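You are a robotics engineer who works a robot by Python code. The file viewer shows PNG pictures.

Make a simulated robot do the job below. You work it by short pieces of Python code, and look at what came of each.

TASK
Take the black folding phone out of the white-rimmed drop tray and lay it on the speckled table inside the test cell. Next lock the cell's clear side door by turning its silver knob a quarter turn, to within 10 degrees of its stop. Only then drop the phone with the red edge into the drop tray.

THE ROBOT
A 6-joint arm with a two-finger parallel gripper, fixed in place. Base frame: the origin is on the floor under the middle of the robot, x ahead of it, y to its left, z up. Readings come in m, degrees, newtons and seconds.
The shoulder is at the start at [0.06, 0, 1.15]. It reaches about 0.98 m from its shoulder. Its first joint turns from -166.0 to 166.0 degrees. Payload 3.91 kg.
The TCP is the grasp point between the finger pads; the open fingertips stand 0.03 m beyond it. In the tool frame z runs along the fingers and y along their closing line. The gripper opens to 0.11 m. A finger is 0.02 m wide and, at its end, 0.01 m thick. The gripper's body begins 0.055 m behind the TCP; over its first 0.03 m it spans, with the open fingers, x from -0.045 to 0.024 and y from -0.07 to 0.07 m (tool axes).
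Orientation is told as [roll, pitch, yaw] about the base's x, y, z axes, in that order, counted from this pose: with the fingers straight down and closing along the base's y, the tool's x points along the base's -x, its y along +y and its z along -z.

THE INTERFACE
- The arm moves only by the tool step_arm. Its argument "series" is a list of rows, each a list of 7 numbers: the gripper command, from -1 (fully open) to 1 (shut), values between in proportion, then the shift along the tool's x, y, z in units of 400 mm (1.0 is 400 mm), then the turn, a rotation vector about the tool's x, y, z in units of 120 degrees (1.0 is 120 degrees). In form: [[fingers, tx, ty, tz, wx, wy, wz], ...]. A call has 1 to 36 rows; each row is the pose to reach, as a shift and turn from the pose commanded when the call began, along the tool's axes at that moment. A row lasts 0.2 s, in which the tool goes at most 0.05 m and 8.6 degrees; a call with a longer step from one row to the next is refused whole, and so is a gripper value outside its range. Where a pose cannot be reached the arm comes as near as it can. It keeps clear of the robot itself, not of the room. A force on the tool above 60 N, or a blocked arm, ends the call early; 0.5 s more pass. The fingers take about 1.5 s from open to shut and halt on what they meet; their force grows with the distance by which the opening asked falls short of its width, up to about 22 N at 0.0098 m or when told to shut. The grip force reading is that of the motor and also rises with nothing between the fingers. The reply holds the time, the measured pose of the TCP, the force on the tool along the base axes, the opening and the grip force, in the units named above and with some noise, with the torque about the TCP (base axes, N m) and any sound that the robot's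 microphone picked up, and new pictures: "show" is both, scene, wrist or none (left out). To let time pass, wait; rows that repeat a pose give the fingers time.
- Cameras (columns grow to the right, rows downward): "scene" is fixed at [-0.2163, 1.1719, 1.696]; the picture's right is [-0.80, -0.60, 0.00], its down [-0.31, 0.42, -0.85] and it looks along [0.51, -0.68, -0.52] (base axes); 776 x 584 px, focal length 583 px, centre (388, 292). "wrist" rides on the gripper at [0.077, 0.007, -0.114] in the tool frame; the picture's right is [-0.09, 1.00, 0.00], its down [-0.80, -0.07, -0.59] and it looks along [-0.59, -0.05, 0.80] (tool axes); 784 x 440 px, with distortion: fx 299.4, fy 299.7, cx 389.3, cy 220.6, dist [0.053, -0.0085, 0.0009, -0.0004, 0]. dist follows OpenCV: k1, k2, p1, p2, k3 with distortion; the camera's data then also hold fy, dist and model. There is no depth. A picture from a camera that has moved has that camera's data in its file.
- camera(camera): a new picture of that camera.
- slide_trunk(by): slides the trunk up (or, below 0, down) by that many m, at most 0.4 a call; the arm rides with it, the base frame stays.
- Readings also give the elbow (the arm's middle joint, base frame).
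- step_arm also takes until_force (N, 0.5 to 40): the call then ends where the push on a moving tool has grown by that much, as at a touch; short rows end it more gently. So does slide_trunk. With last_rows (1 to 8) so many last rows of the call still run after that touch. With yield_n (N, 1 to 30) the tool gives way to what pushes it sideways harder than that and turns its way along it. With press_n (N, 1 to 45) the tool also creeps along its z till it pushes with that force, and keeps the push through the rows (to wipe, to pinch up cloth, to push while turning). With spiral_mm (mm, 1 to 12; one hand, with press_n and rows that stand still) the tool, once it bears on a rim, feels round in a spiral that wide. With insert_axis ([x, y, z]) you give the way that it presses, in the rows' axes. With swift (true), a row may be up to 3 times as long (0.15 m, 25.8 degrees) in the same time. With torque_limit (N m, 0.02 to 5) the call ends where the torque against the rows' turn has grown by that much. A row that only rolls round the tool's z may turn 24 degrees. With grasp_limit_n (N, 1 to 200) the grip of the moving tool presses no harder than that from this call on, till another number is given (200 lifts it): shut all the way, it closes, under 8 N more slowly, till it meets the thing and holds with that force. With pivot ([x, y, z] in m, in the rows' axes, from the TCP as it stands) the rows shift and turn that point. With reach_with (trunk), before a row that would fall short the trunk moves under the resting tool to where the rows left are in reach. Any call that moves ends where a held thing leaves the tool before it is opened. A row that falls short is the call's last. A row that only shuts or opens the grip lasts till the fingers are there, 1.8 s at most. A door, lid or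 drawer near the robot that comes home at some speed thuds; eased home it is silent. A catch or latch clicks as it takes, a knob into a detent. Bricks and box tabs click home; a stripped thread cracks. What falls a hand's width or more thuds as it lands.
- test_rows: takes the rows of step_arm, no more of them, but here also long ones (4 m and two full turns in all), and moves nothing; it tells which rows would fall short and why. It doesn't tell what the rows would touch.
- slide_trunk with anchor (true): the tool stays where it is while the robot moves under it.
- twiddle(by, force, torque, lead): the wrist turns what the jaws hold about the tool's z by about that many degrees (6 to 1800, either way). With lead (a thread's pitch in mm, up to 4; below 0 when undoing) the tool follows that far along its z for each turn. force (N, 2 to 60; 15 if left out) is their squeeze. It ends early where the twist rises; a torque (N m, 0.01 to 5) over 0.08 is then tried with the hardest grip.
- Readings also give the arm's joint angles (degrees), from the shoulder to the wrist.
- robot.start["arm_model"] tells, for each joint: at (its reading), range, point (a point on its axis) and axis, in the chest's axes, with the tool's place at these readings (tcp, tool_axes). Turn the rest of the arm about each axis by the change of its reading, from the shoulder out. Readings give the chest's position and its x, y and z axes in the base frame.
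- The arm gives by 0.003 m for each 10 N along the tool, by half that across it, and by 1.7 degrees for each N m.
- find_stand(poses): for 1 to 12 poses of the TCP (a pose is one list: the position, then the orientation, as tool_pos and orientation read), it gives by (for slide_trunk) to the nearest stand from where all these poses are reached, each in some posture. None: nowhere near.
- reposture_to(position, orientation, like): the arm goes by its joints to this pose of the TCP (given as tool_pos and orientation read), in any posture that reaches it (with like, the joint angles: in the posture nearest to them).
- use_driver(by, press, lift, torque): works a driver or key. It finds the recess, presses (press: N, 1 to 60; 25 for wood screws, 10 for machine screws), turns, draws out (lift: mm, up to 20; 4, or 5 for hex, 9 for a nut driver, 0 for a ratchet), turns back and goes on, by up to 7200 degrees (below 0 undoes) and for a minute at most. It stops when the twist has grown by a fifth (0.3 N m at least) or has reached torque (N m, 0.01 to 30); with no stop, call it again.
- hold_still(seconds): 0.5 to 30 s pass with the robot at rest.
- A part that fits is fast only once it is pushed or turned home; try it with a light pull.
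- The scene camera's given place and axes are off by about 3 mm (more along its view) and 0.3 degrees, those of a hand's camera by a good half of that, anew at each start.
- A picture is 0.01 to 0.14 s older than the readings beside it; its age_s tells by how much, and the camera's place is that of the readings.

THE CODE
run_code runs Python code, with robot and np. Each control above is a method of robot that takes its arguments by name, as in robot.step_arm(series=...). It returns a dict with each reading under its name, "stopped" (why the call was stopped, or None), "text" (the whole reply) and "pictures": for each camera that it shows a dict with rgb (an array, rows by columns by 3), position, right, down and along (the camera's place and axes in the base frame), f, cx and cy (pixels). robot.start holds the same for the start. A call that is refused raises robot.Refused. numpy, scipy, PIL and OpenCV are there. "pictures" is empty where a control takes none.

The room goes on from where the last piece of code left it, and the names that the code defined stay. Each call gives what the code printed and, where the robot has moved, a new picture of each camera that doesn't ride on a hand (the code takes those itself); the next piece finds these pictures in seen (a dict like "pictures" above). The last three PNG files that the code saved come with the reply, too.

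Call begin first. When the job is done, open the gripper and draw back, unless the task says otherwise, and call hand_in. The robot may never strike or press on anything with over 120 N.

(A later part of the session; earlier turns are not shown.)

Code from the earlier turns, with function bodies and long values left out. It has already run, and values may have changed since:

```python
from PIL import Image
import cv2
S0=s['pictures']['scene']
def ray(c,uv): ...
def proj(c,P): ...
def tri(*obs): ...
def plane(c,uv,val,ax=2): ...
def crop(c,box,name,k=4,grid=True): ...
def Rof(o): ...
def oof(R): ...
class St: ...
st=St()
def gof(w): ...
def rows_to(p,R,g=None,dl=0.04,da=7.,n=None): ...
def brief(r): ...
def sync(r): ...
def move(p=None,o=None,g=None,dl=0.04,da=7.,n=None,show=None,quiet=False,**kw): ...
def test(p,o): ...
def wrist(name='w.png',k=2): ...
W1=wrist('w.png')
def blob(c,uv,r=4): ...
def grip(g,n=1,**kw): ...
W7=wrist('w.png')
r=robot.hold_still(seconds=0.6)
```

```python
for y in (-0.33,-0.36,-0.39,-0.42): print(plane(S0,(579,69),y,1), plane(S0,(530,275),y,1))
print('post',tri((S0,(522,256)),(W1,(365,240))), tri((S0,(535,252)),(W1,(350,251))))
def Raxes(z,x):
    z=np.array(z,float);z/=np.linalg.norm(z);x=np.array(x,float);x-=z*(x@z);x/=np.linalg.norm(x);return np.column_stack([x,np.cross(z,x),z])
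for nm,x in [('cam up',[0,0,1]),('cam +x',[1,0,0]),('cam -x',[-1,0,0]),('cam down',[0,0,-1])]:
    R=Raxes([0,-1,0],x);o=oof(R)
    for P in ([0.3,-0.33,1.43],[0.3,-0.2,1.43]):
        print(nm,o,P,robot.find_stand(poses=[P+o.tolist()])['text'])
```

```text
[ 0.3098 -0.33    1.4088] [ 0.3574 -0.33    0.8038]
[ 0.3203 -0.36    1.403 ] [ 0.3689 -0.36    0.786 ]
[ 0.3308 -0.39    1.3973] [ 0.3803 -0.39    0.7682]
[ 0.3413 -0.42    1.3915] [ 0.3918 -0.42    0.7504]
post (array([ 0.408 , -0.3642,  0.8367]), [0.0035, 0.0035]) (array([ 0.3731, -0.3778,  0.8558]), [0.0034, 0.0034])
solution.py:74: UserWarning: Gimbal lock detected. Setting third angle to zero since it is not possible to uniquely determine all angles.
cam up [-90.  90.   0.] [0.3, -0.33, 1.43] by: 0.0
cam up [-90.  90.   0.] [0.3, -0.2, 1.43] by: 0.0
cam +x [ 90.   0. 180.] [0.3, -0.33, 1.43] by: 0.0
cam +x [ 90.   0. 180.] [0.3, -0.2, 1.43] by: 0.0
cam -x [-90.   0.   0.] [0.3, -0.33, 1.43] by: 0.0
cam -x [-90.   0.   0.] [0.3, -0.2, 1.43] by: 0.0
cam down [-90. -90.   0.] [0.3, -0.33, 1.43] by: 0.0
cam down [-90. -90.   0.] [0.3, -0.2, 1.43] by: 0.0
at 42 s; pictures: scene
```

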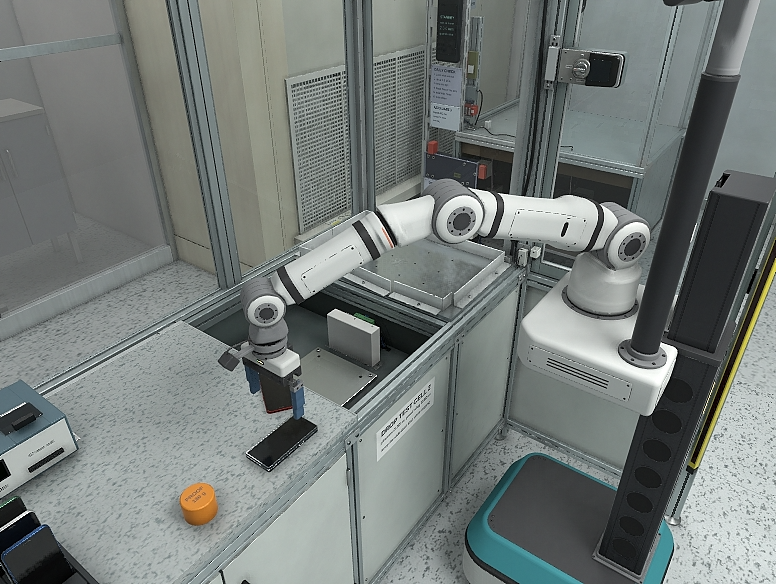

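```python
import warnings; warnings.filterwarnings('ignore')
sync(move([0.47,0.45,1.08],[0,0,-70]))
sync(move([0.44,0.10,1.25],[0,0,0]))
print(test([0.36,-0.15,1.40],[-90,0,0]))
```

```text
{'t': 43.5, 'tool_pos': [0.4703, 0.4494, 1.0819], 'orientation': [-0.2, -0.2, -69.8], 'ft_force': [0.2, 0.7, 0.6], 'torque': [0.01, 0.01, 0.01], 'opening': 0.1099, 'grip_force': 0.0, 'joint angles': [-47.6, 37.3, 0.0, 83.8, -0.1, 59.1, 117.4], 'stopped': None}
    ["joints allow a turn about the tool's z of: [50.0, -290.0]"]
{'t': 45.9, 'tool_pos': [0.4387, 0.1018, 1.2494], 'orientation': [0.4, 0.1, 0.0], 'ft_force': [0.6, 0.4, -1.0], 'torque': [-0.02, 0.0, 0.01], 'opening': 0.1099, 'grip_force': 0.1, 'joint angles': [-14.7, -0.7, 0.0, 111.5, 0.4, 69.2, 14.5], 'stopped': None}
    ["joints allow a turn about the tool's z of: [150.0, -180.0]"]
every row is in reach
at 46 s; pictures: scene
```

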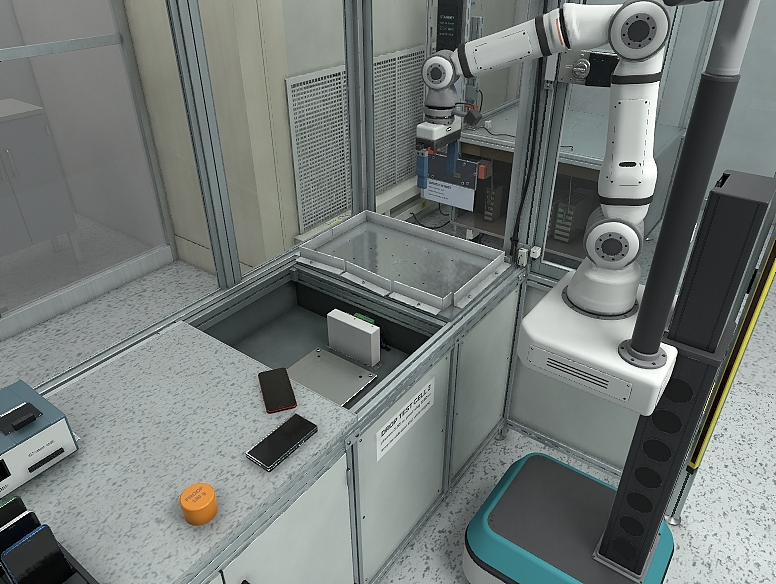

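```python
sync(move([0.35,-0.15,1.40],[-90,0,0],da=6))
sync(robot.hold_still(seconds=0.5)); brief(st.last); print(st.last['elbow'])
K1=wrist('w.png')
```

```text
{'t': 49.5, 'tool_pos': [0.3503, -0.1489, 1.401], 'orientation': [-90.2, -0.1, 0.0], 'ft_force': [0.1, 0.4, -0.2], 'torque': [-0.01, -0.02, 0.02], 'opening': 0.1099, 'grip_force': 0.1, 'joint angles': [-11.0, -12.0, 0.0, 131.2, -84.7, 99.8, 29.7], 'stopped': None}
    ["joints allow a turn about the tool's z of: [140.0, -200.0]"]
{'t': 50.0, 'tool_pos': [0.3504, -0.1482, 1.4018], 'orientation': [-90.0, -0.1, 0.0], 'ft_force': [-1.1, -0.7, 0.5], 'torque': [-0.02, 0.01, -0.01], 'opening': 0.1099, 'grip_force': 0.1, 'joint angles': [-11.1, -11.9, 0.0, 131.1, -84.6, 99.8, 29.7], 'stopped': None}
    ['mean force: [0.33, 0.3, 0.24]']
[0.0167, -0.0065, 1.5484]
at 50 s; pictures: scene, w.png
```

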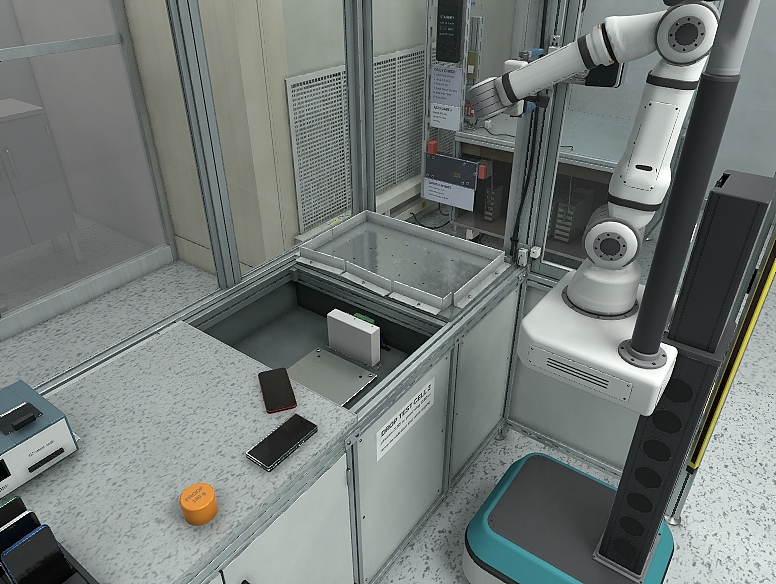

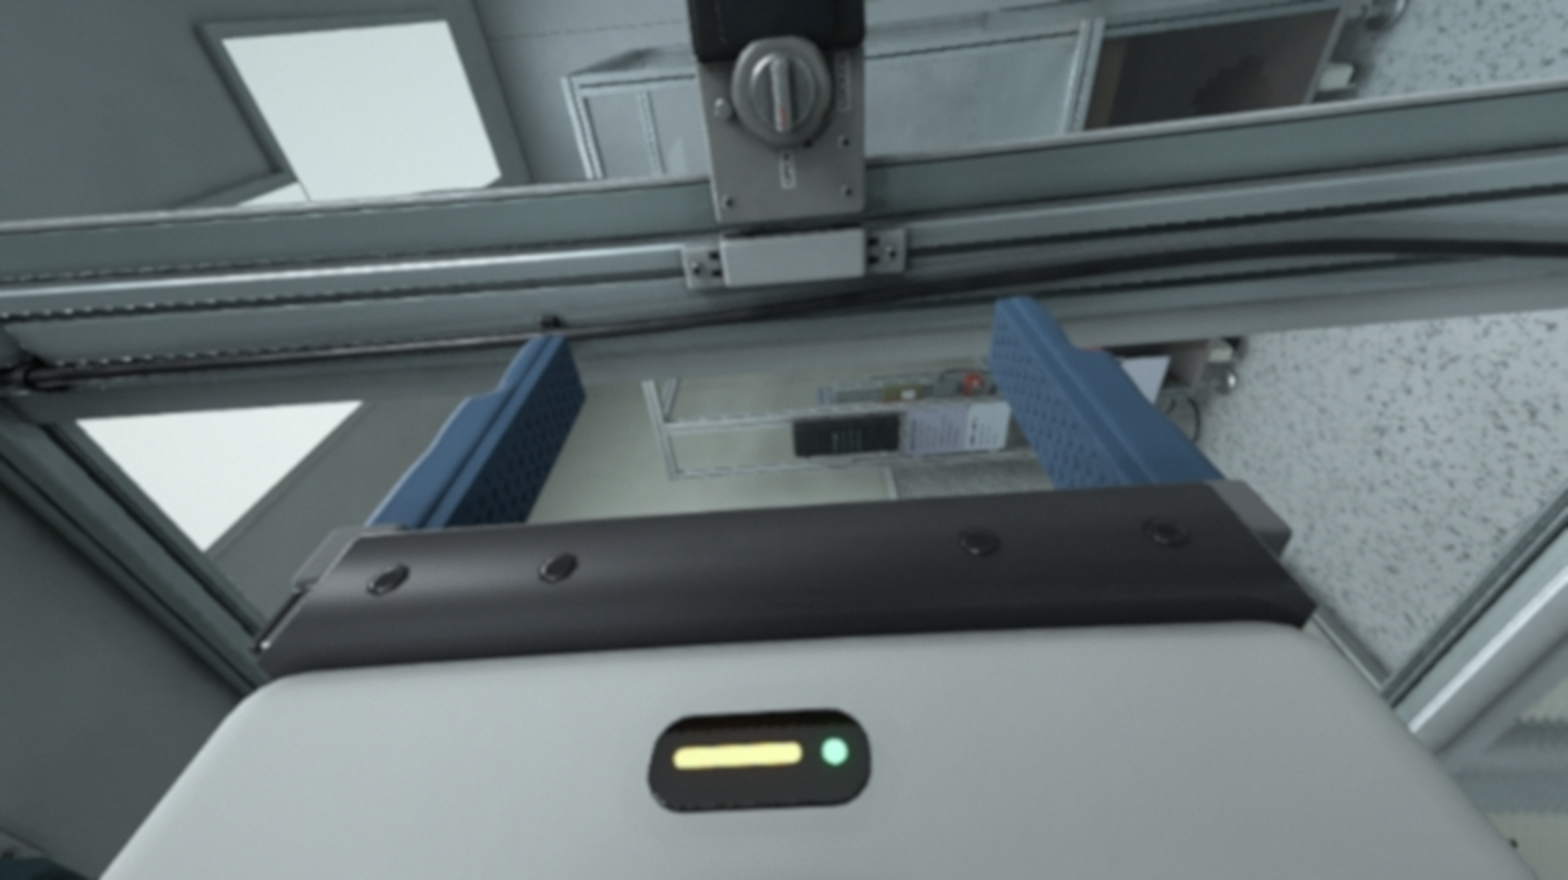

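```python
print(tri((K1,(390.5,46)),(S0,(578.5,68.5))))
print('screw',tri((K1,(364,101)),(S0,(565,52))),tri((K1,(424,95.5)),(S0,(561,78.5))),tri((K1,(422.5,71)),(S0,(570,79))))
sync(move([0.31,-0.25,1.40],[-90,0,0],dl=0.02))
sync(robot.hold_still(seconds=0.5)); brief(st.last)
K2=wrist('w.png')
```

```text
(array([ 0.312 , -0.3429,  1.4031]), [0.0057, 0.0057])
screw (array([ 0.3653, -0.3777,  1.4344]), [0.0048, 0.0048]) (array([ 0.3598, -0.36  ,  1.3716]), [0.0047, 0.0047]) (array([ 0.3361, -0.3581,  1.3733]), [0.0045, 0.0045])
{'t': 51.6, 'tool_pos': [0.3104, -0.2514, 1.4], 'orientation': [-90.0, 0.0, 0.0], 'ft_force': [0.9, 0.3, -0.3], 'torque': [0.01, 0.02, -0.02], 'opening': 0.1099, 'grip_force': 0.1, 'joint angles': [10.6, -18.2, 0.0, 136.3, -95.1, 80.8, 28.5], 'stopped': None}
    ["joints allow a turn about the tool's z of: [140.0, -200.0]"]
{'t': 52.1, 'tool_pos': [0.3102, -0.2515, 1.3996], 'orientation': [-90.0, -0.1, 0.0], 'ft_force': [1.0, -0.2, -0.1], 'torque': [0.01, 0.03, 0.02], 'opening': 0.1099, 'grip_force': 0.0, 'joint angles': [10.6, -18.1, 0.0, 136.3, -95.1, 80.8, 28.6], 'stopped': None}
    ['mean force: [0.21, 0.24, -0.21]']
at 52 s; pictures: scene, w.png
```

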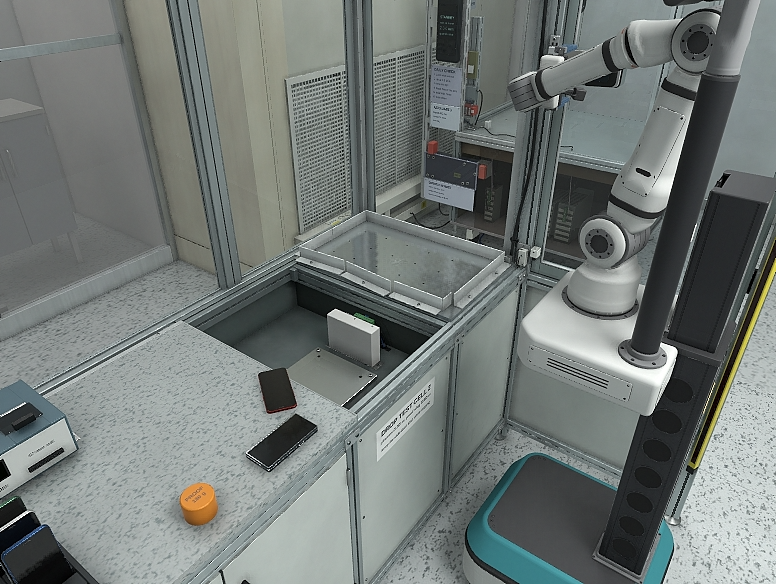

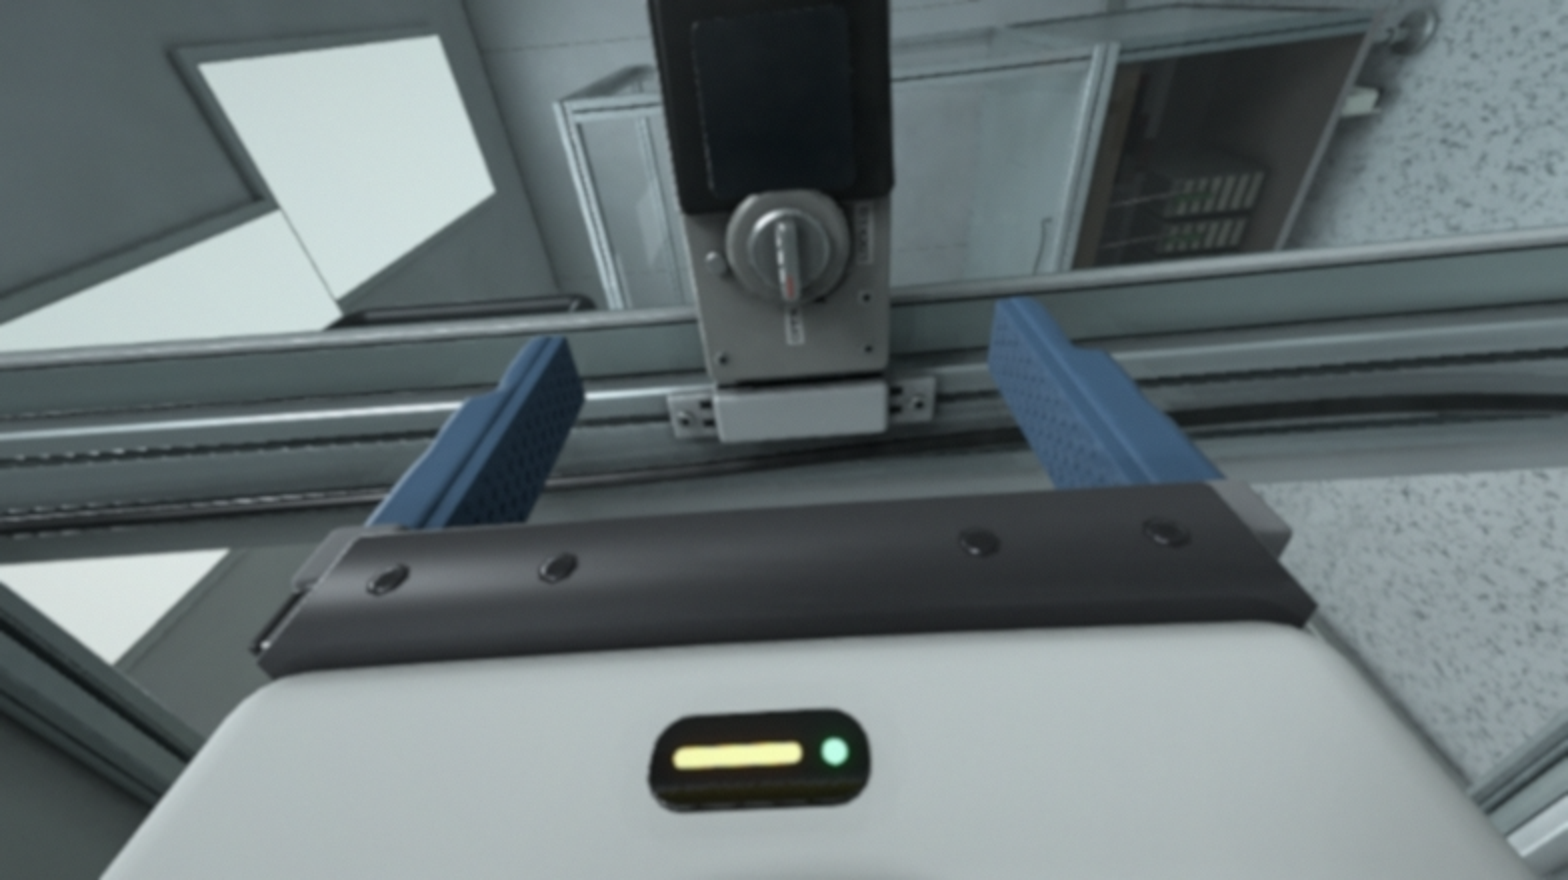

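```python
def avgpic(n=4):
    cs=[robot.camera(camera='wrist')['pictures']['wrist'] for i in range(n)]
    c=dict(cs[-1]); c['rgb']=np.mean([x['rgb'] for x in cs],0).round().astype(np.uint8); c['position']=np.mean([x['position'] for x in cs],0); return c
sync(move([0.315,-0.265,1.445],[-90,0,0],dl=0.02)); sync(robot.hold_still(seconds=0.6))
K3=avgpic()
sync(move([0.315,-0.265,1.355],[-90,0,0],dl=0.02)); sync(robot.hold_still(seconds=0.6))
K4=avgpic()
print(proj(K3,[0.315,-0.35,1.40]),proj(K4,[0.315,-0.35,1.40]))
crop(K2,(330,80,470,230),'a.png',7)
crop(K3,(390,70,540,220),'b.png',7)
crop(K4,(270,80,420,230),'c.png',7)
```

```text
{'t': 53.1, 'tool_pos': [0.3154, -0.2651, 1.4475], 'orientation': [-89.9, -0.1, -0.1], 'ft_force': [0.1, 0.5, -0.2], 'torque': [-0.01, 0.03, 0.02], 'opening': 0.1099, 'grip_force': 0.2, 'joint angles': [13.1, -19.5, 0.0, 129.7, -94.6, 77.9, 20.7], 'stopped': None}
    ["joints allow a turn about the tool's z of: [150.0, -190.0]"]
{'t': 55.1, 'tool_pos': [0.3163, -0.2653, 1.3539], 'orientation': [-90.2, 0.1, -0.1], 'ft_force': [0.3, -0.2, 0.6], 'torque': [0.02, -0.02, 0.0], 'opening': 0.1099, 'grip_force': 0.1, 'joint angles': [13.4, -13.2, 0.0, 140.5, -98.3, 79.6, 38.1], 'stopped': None}
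    ["joints allow a turn about the tool's z of: [130.0, -210.0]"]
[462.1252 131.1864] [325.7547 146.3006]
at 56 s; pictures: scene, a.png, b.png, c.png
```

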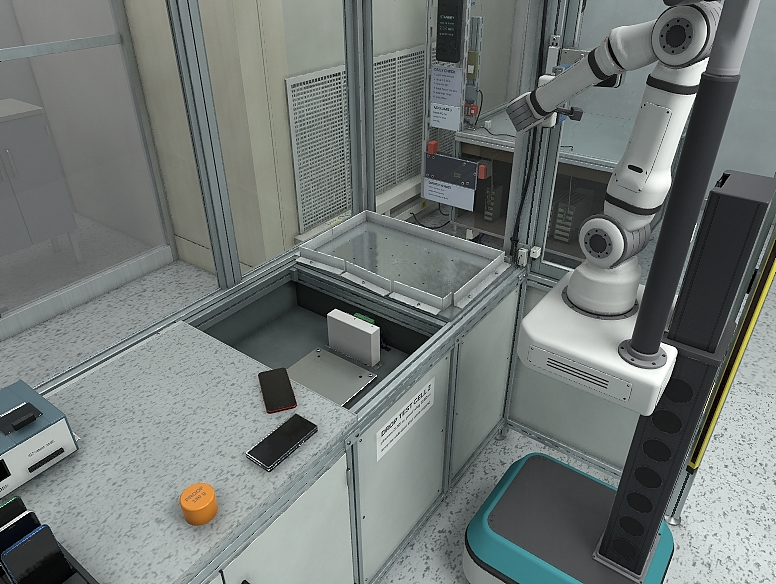

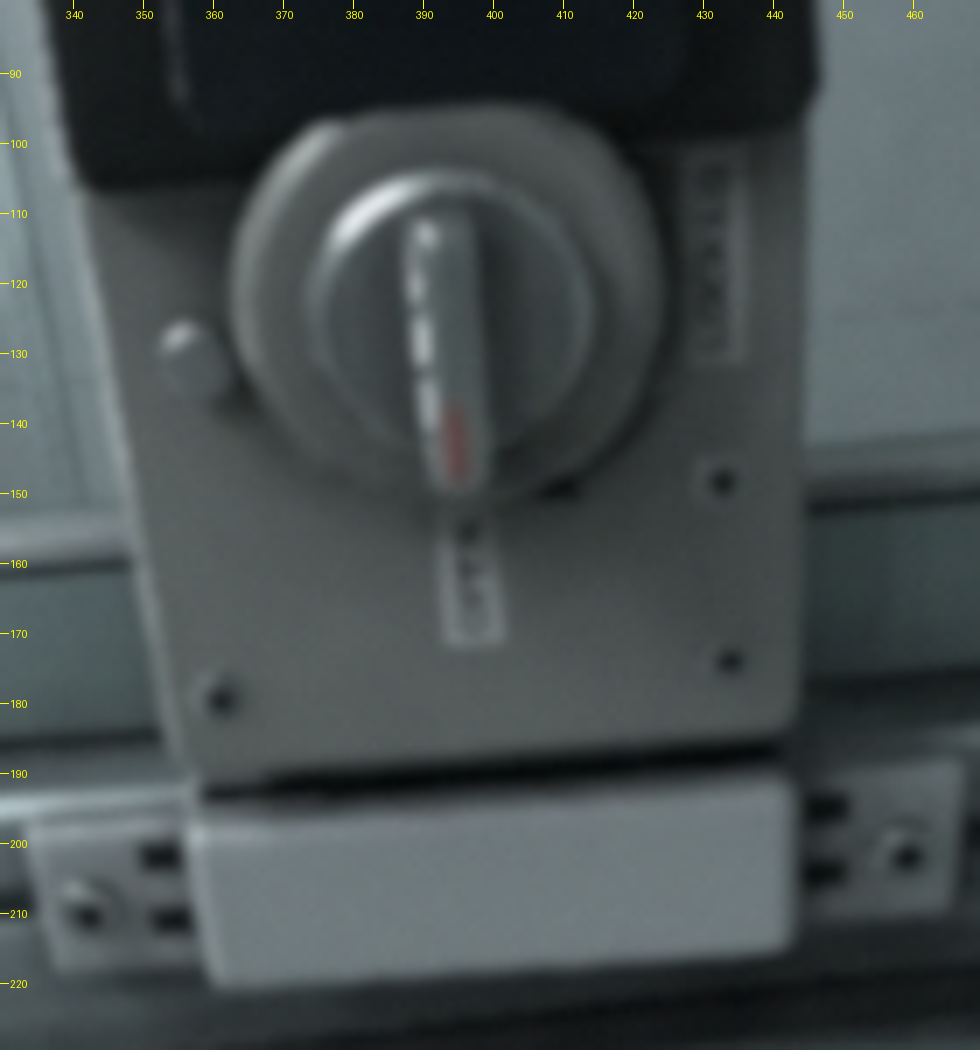

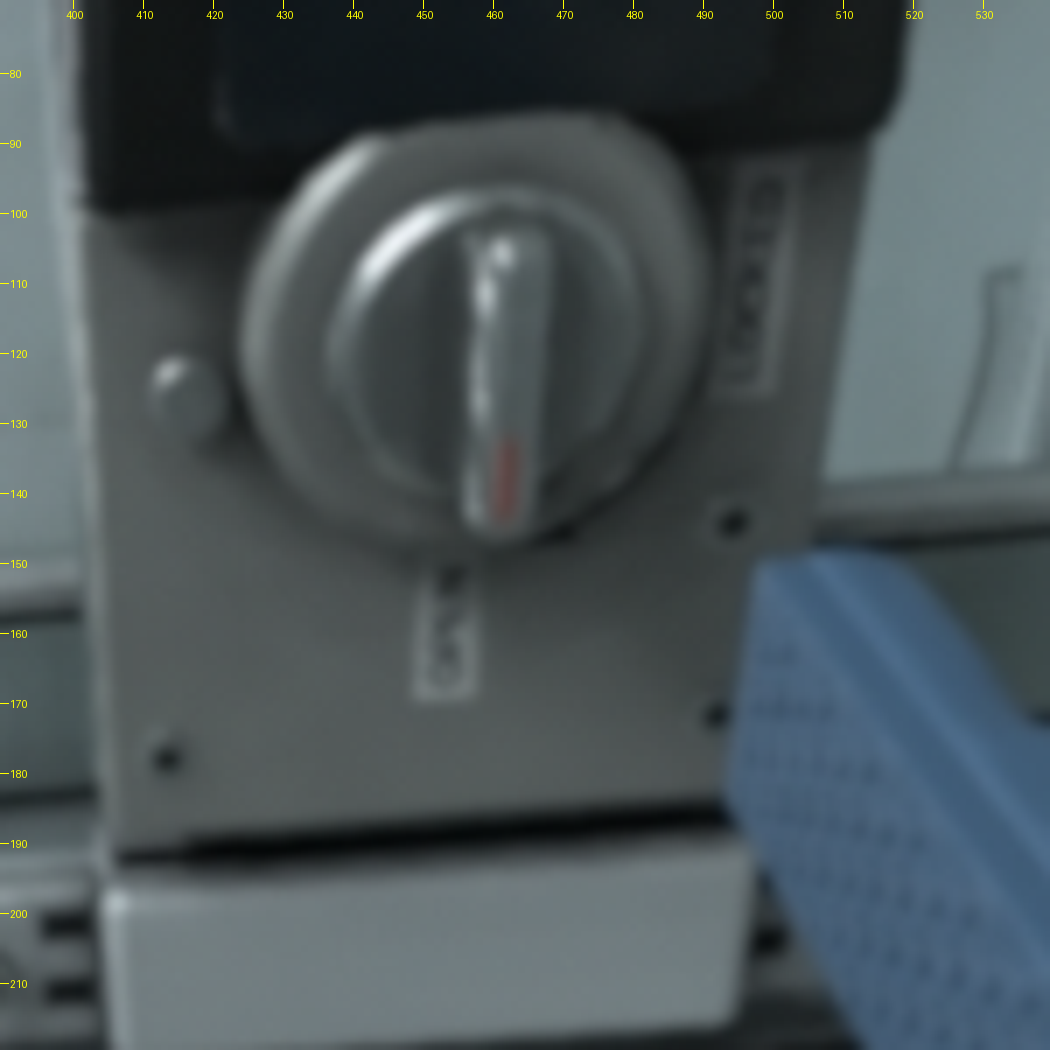

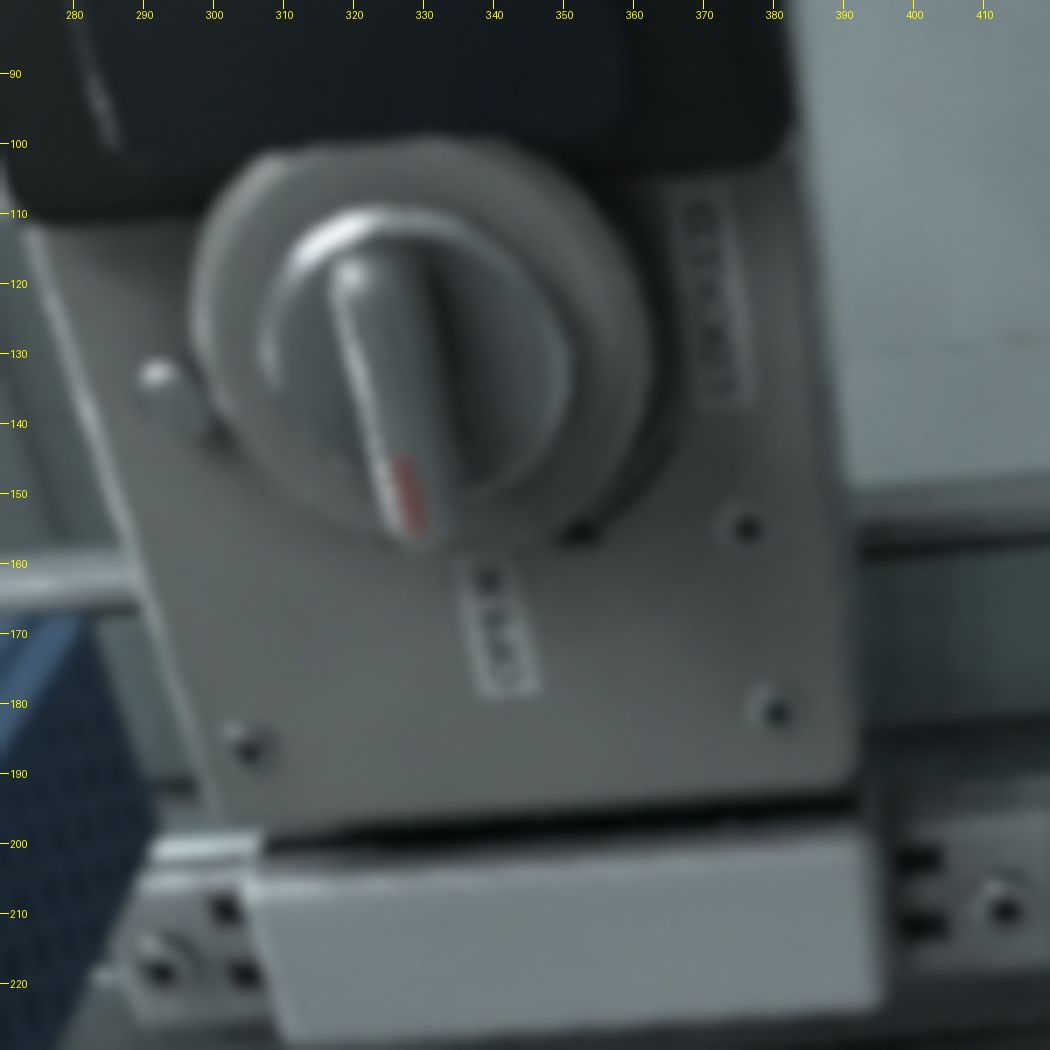

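```python
print('red',tri((K2,(394.6,143.3)),(K3,(461.8,138.5)),(K4,(327.8,150.3))))
print('red end',tri((K2,(394.9,149)),(K3,(461.4,144.5)),(K4,(329,156))))
print('s1',tri((K2,(361,179.3)),(K3,(413.3,178)),(K4,(305,186.5))))
print('s2',tri((K2,(433.7,174)),(K3,(491.8,171.8)),(K4,(380.3,181.3))))
print('s3',tri((K2,(432.6,148.4)),(K3,(494.1,144.2)),(K4,(376.2,155))))
print('open lbl',tri((K2,(397.3,171.5)),(K3,(453,169.3)),(K4,(342.2,178.7))))
print('locked lbl',tri((K2,(432,116.5)),(K3,(498.3,109.7)),(K4,(371,122))))
print('disc',tri((K2,(394,125)),(K3,(459,119.5)),(K4,(328.7,131))))
print('ring',tri((K2,(393.3,123)),(K3,(457.5,117.5)),(K4,(330,129))))
print('blade other end',tri((K2,(392.3,111)),(K3,(463,103.5)),(K4,(321.5,117))))
print('button',tri((K2,(357,131)),(K3,(416.3,126.5)),(K4,(293.5,135.5))))
def rect(c,y,name,x0=0.315,z0=1.40,half=0.05,N=900):
    xs=x0+half-np.arange(N)*2*half/N; zs=z0+half-np.arange(N)*2*half/N
    X,Z=np.meshgrid(xs,zs);P=np.stack([X,np.full_like(X,y),Z],-1).reshape(-1,3)-c['position']
    Q=np.stack([P@c['right'],P@c['down'],P@c['along']],-1)
    if 'dist' in c:
        K=np.array([[c['f'],0,c['cx']],[0,c['fy'],c['cy']],[0,0,1]])
        xn=Q[:,0]/Q[:,2];yn=Q[:,1]/Q[:,2];r2=xn**2+yn**2;k1,k2,p1,p2,_=c['dist'];f=1+k1*r2+k2*r2**2
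        u=c['cx']+c['f']*(xn*f+2*p1*xn*yn+p2*(r2+2*xn**2));v=c['cy']+c['fy']*(yn*f+p1*(r2+2*yn**2)+2*p2*xn*yn)
    else: u=c['cx']+c['f']*Q[:,0]/Q[:,2];v=c['cy']+c['f']*Q[:,1]/Q[:,2]
    im=cv2.remap(c['rgb'],u.reshape(N,N).astype(np.float32),v.reshape(N,N).astype(np.float32),cv2.INTER_CUBIC)
    im=np.clip(im*1.4,0,255).astype(np.uint8)
    for k in range(-4,5):
        q=int(N/2+k*0.01*N/2/half)
        cv2.line(im,(q,0),(q,12),(255,255,0));cv2.putText(im,'%.3f'%(x0-k*0.01),(q-22,26),0,0.45,(255,255,0))
        cv2.line(im,(0,q),(12,q),(255,255,0));cv2.putText(im,'%.3f'%(z0-k*0.01),(14,q+5),0,0.45,(255,255,0))
    if name: Image.fromarray(im).save(name)
    return im
```

```text
red (array([ 0.32  , -0.3512,  1.3994]), [0.0009, 0.0006, 0.0014])
red end (array([ 0.3243, -0.3511,  1.3995]), [0.001, 0.0006, 0.0014])
s1 (array([ 0.3621, -0.3781,  1.4329]), [0.0009, 0.0009, 0.0014])
s2 (array([ 0.3621, -0.3777,  1.3673]), [0.0007, 0.0007, 0.0013])
s3 (array([ 0.3382, -0.3784,  1.3682]), [0.0008, 0.0006, 0.0013])
open lbl (array([ 0.3571, -0.3782,  1.3995]), [0.0008, 0.0007, 0.0013])
locked lbl (array([ 0.3111, -0.3769,  1.3689]), [0.0009, 0.0006, 0.0014])
disc (array([ 0.3114, -0.3654,  1.3992]), [0.0009, 0.0008, 0.0015])
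ring (array([ 0.3118, -0.3711,  1.3994]), [0.0007, 0.0008, 0.0014])
blade other end (array([ 0.2977, -0.3544,  1.3994]), [0.0009, 0.0006, 0.0013])
button (array([ 0.3166, -0.375 ,  1.4291]), [0.0011, 0.0011, 0.0021])
at 56 s; pictures: none, as the robot has not moved
```

```python
sync(move([0.3115,-0.29,1.3995],[-90,0,0],dl=0.015,g=gof(0.035)))
grip(gof(0.035))
sync(robot.hold_still(seconds=0.6)); brief(st.last)
K5=avgpic()
Image.fromarray(K5['rgb']).resize((1568,880),Image.BICUBIC).save('w.png')
a=rect(K5,-0.3655,None,x0=0.3115,z0=1.3995,N=800);b=rect(K5,-0.351,None,x0=0.3115,z0=1.3995,N=800)
for im in (a,b):
    cv2.drawMarker(im,(400,400),(0,255,0),0,20);
cv2.circle(a,(400,400),int(0.016*8000),(0,255,0))
Image.fromarray(np.hstack([a,b])).save('a.png')
```

```text
{'t': 56.9, 'tool_pos': [0.3103, -0.291, 1.399], 'orientation': [-90.0, 0.1, -0.2], 'ft_force': [-1.3, 0.1, 0.4], 'torque': [0.01, -0.03, 0.0], 'opening': 0.0346, 'grip_force': 0.2, 'joint angles': [19.0, -16.7, 0.0, 135.3, -99.3, 73.4, 29.9], 'stopped': None}
    ["joints allow a turn about the tool's z of: [140.0, -200.0]"]
{'t': 57.1, 'tool_pos': [0.3102, -0.2909, 1.3988], 'orientation': [-90.1, 0.1, -0.2], 'ft_force': [-0.8, -0.5, -0.3], 'torque': [0.02, 0.01, -0.01], 'opening': 0.0345, 'grip_force': 0.0, 'joint angles': [19.0, -16.7, 0.0, 135.4, -99.3, 73.5, 30.0], 'stopped': None}
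    ['mean force: [0.0, -0.03, 0.19]', "joints allow a turn about the tool's z of: [140.0, -200.0]"]
{'t': 57.7, 'tool_pos': [0.3101, -0.2909, 1.3987], 'orientation': [-90.1, 0.1, -0.2], 'ft_force': [-0.1, 0.3, -0.7], 'torque': [0.0, 0.03, 0.07], 'opening': 0.0345, 'grip_force': 0.0, 'joint angles': [19.0, -16.7, 0.0, 135.4, -99.3, 73.5, 30.0], 'stopped': None}
    ['mean force: [0.15, -0.18, 0.27]']
at 58 s; pictures: scene, w.png, a.png
```

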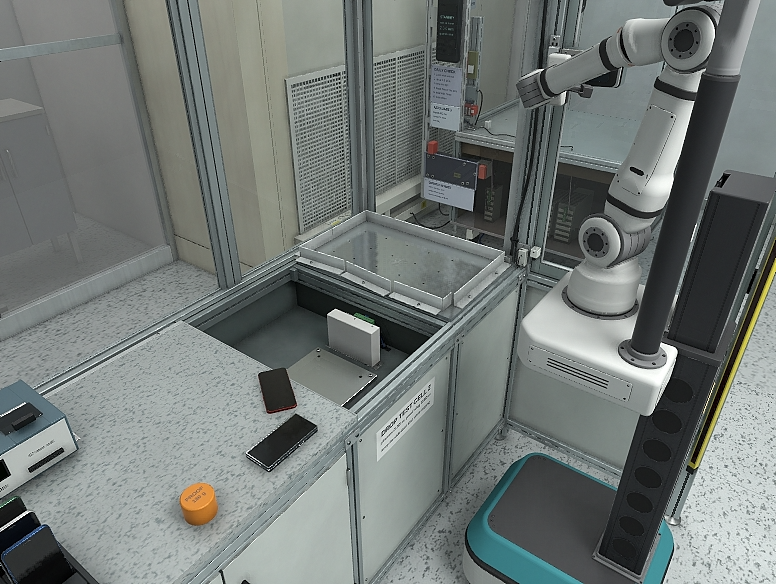

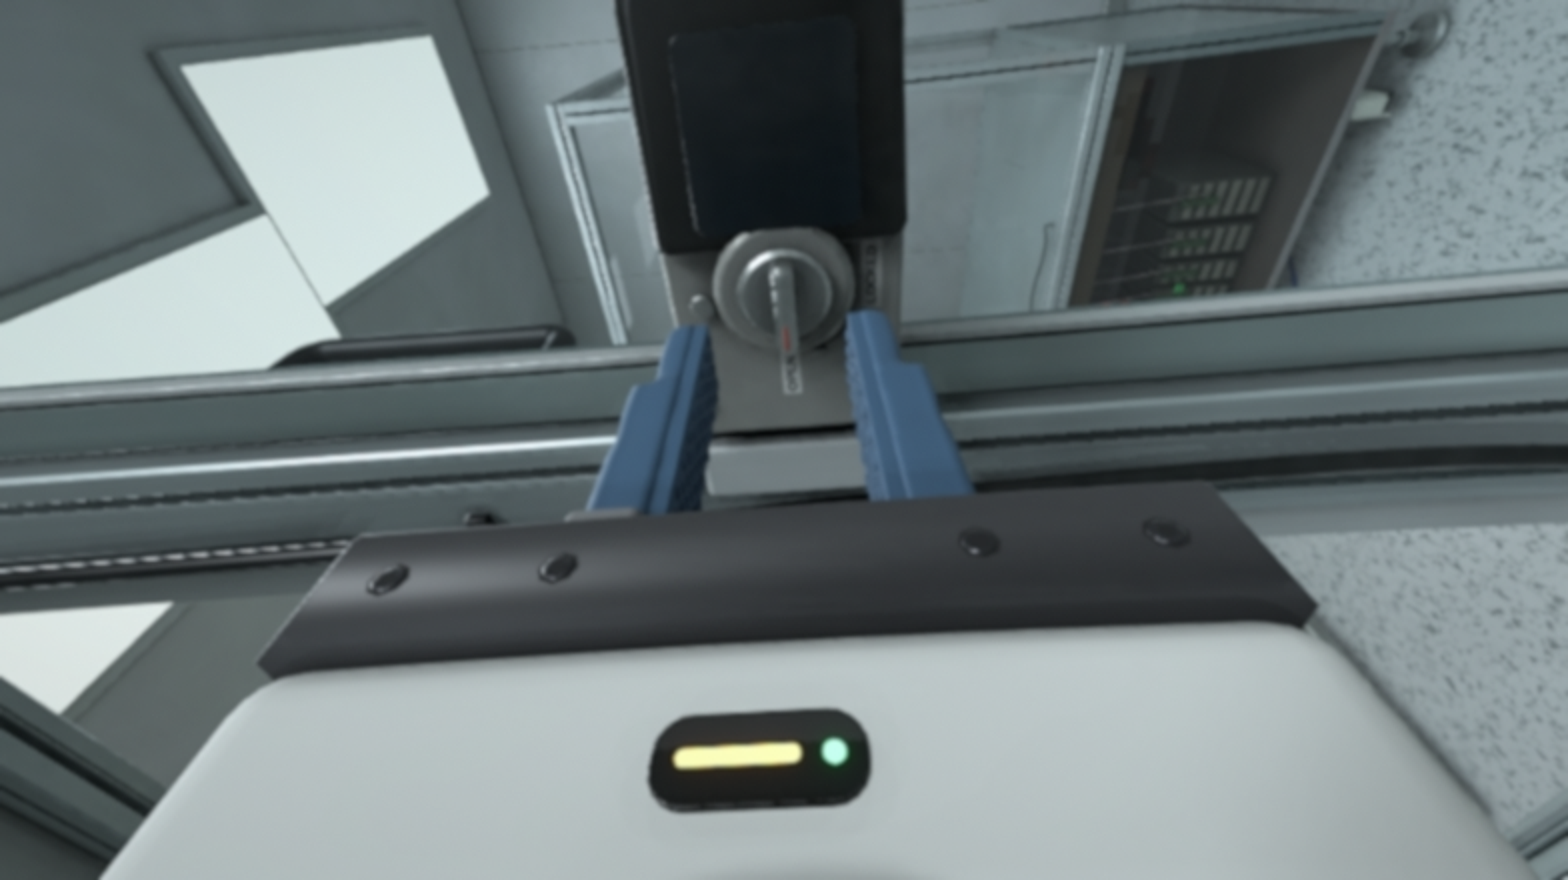

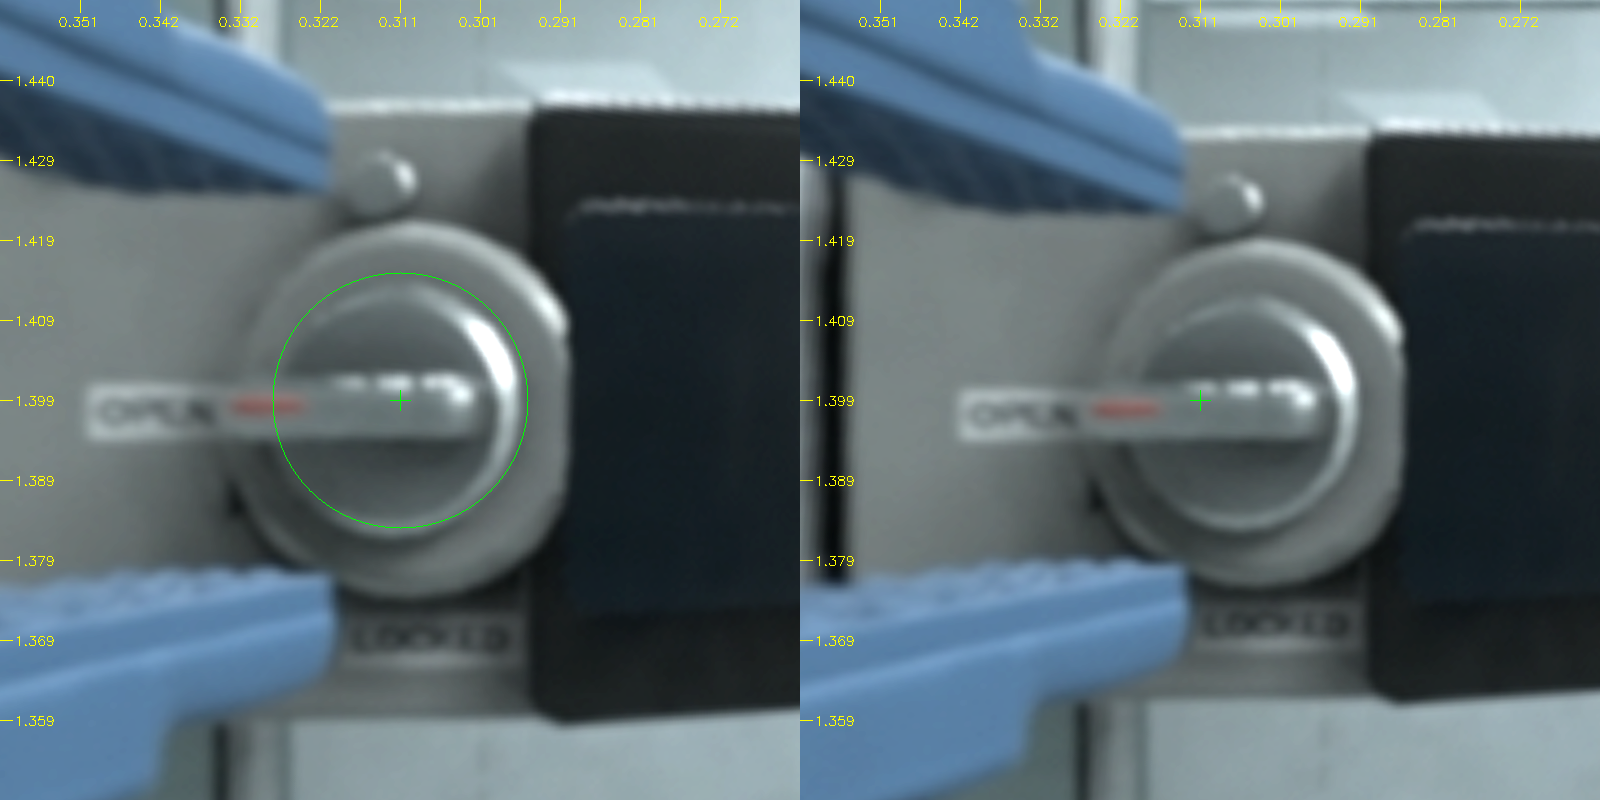

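```python
grip(gof(0.022))
sync(move([0.312,-0.312,1.398],[-90,0,0],dl=0.006))
sync(robot.hold_still(seconds=0.5)); brief(st.last)
sync(move([0.312,-0.3325,1.398],[-90,0,0],dl=0.002,until_force=2.5))
sync(robot.hold_still(seconds=0.5)); brief(st.last)
K6=avgpic(); crop(K6,(310,90,480,260),'a.png',6)
```

```text
{'t': 58.3, 'tool_pos': [0.3102, -0.2909, 1.399], 'orientation': [-90.1, 0.1, -0.2], 'ft_force': [0.5, -0.1, 0.5], 'torque': [0.0, -0.03, 0.01], 'opening': 0.0218, 'grip_force': 0.1, 'joint angles': [19.0, -16.7, 0.0, 135.4, -99.3, 73.5, 29.9], 'stopped': None}
    ['mean force: [-0.16, 0.1, -0.11]', "joints allow a turn about the tool's z of: [140.0, -200.0]"]
{'t': 59.5, 'tool_pos': [0.3103, -0.3125, 1.398], 'orientation': [-90.0, 0.0, 0.3], 'ft_force': [-0.7, -0.5, 0.5], 'torque': [0.0, -0.02, 0.01], 'opening': 0.0218, 'grip_force': 0.0, 'joint angles': [23.3, -15.4, 0.0, 134.6, -102.1, 69.4, 31.3], 'stopped': None}
    ["joints allow a turn about the tool's z of: [140.0, -200.0]"]
{'t': 60.0, 'tool_pos': [0.3104, -0.3122, 1.398], 'orientation': [-90.0, 0.0, 0.3], 'ft_force': [-0.2, -0.1, 0.0], 'torque': [-0.03, 0.0, 0.02], 'opening': 0.0218, 'grip_force': 0.2, 'joint angles': [23.3, -15.4, 0.0, 134.6, -102.1, 69.4, 31.3], 'stopped': None}
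    ['mean force: [0.05, -0.27, 0.36]']
{'t': 62.6, 'tool_pos': [0.3138, -0.3317, 1.3995], 'orientation': [-90.1, 0.2, -0.1], 'ft_force': [0.1, 0.6, 1.3], 'torque': [0.03, -0.02, -0.01], 'opening': 0.0218, 'grip_force': 0.1, 'joint angles': [26.5, -13.6, 0.0, 133.1, -103.7, 67.3, 32.2], 'stopped': None}
    ["joints allow a turn about the tool's z of: [140.0, -200.0]"]
{'t': 63.1, 'tool_pos': [0.3138, -0.3316, 1.3995], 'orientation': [-90.1, 0.2, -0.1], 'ft_force': [0.1, 0.4, -0.3], 'torque': [-0.01, -0.01, -0.01], 'opening': 0.0218, 'grip_force': 0.2, 'joint angles': [26.5, -13.6, 0.0, 133.1, -103.7, 67.3, 32.2], 'stopped': None}
    ['mean force: [0.44, -0.01, 0.14]']
at 63 s; pictures: scene, a.png
```

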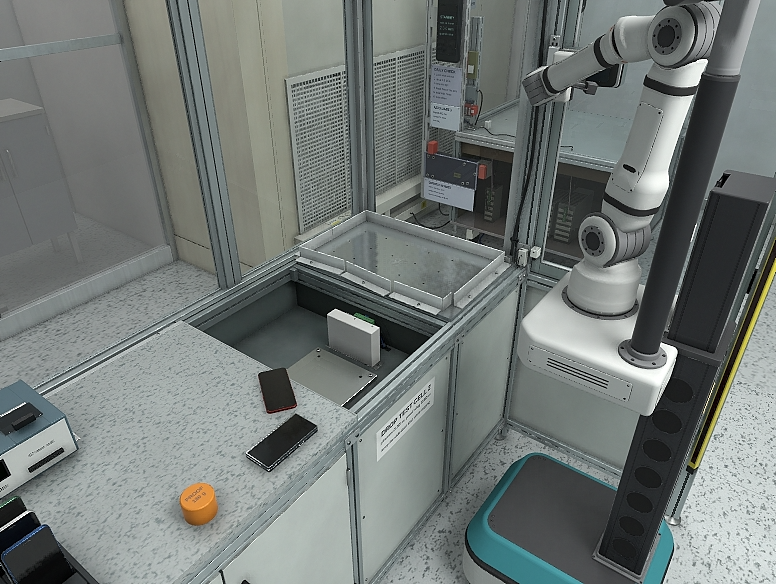

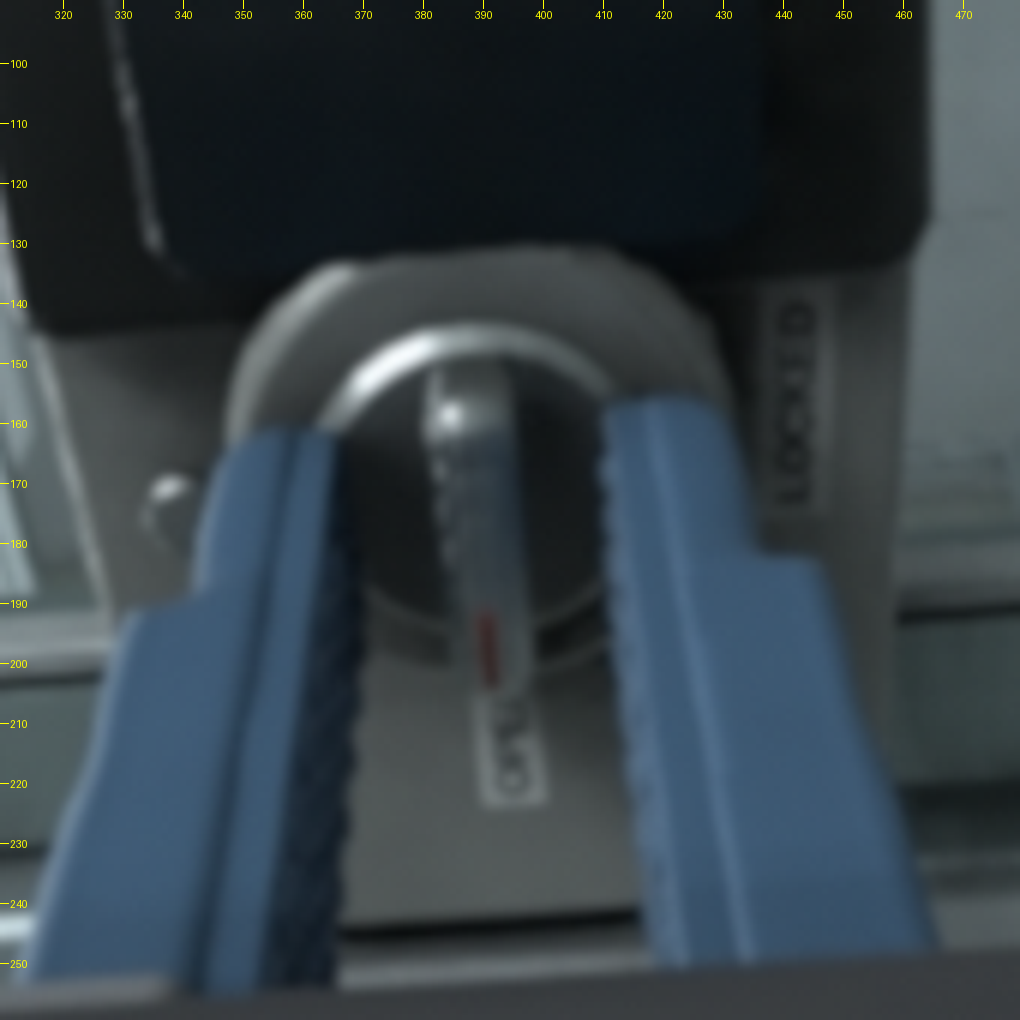

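```python
print(plane(K6,(389,170.5),-0.3655,1), plane(K6,(390.5,198),-0.351,1))
sync(move([0.312,-0.3322,1.3993],[-90,0,0],n=2))
sync(robot.hold_still(seconds=0.5)); brief(st.last)
grip(gof(0.012)); grip(1.0,2)
sync(robot.hold_still(seconds=0.6)); brief(st.last)
K7=avgpic(); crop(K7,(310,90,480,260),'a.png',6)
```

```text
[ 0.3108 -0.3655  1.3982] [ 0.3194 -0.351   1.3982]
{'t': 63.6, 'tool_pos': [0.3116, -0.3319, 1.3977], 'orientation': [-90.1, 0.2, -0.1], 'ft_force': [-0.1, -0.4, -0.7], 'torque': [-0.02, 0.0, 0.02], 'opening': 0.0218, 'grip_force': 0.0, 'joint angles': [26.7, -13.6, 0.0, 133.2, -103.8, 67.1, 32.3], 'stopped': None}
    ["joints allow a turn about the tool's z of: [140.0, -200.0]"]
{'t': 64.1, 'tool_pos': [0.3115, -0.332, 1.3977], 'orientation': [-90.1, 0.2, -0.1], 'ft_force': [-0.7, 0.8, -0.4], 'torque': [0.0, 0.04, -0.01], 'opening': 0.0218, 'grip_force': 0.1, 'joint angles': [26.7, -13.7, 0.0, 133.2, -103.9, 67.1, 32.3], 'stopped': None}
    ['mean force: [0.17, -0.07, 0.08]']
{'t': 64.7, 'tool_pos': [0.3115, -0.332, 1.3975], 'orientation': [-90.1, 0.2, -0.1], 'ft_force': [-0.9, 0.4, -0.1], 'torque': [-0.01, -0.01, 0.01], 'opening': 0.0118, 'grip_force': 0.0, 'joint angles': [26.7, -13.7, 0.0, 133.2, -103.9, 67.1, 32.3], 'stopped': None}
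    ['mean force: [-0.1, -0.29, 0.25]', "joints allow a turn about the tool's z of: [140.0, -200.0]"]
{'t': 65.5, 'tool_pos': [0.3115, -0.332, 1.3978], 'orientation': [-90.1, 0.2, -0.1], 'ft_force': [-0.6, -0.2, 1.5], 'torque': [0.0, -0.01, 0.0], 'opening': 0.0068, 'grip_force': 21.8, 'joint angles': [26.7, -13.7, 0.0, 133.2, -103.9, 67.1, 32.3], 'stopped': None}
    ['mean force: [0.44, -0.14, 1.07]', "joints allow a turn about the tool's z of: [140.0, -200.0]"]
{'t': 66.1, 'tool_pos': [0.3115, -0.332, 1.3978], 'orientation': [-90.1, 0.2, -0.1], 'ft_force': [0.6, -0.5, 2.7], 'torque': [-0.03, 0.02, -0.03], 'opening': 0.0068, 'grip_force': 22.2, 'joint angles': [26.7, -13.7, 0.0, 133.2, -103.9, 67.1, 32.3], 'stopped': None}
    ['mean force: [0.33, -0.07, 2.22]']
at 66 s; pictures: scene, a.png
```

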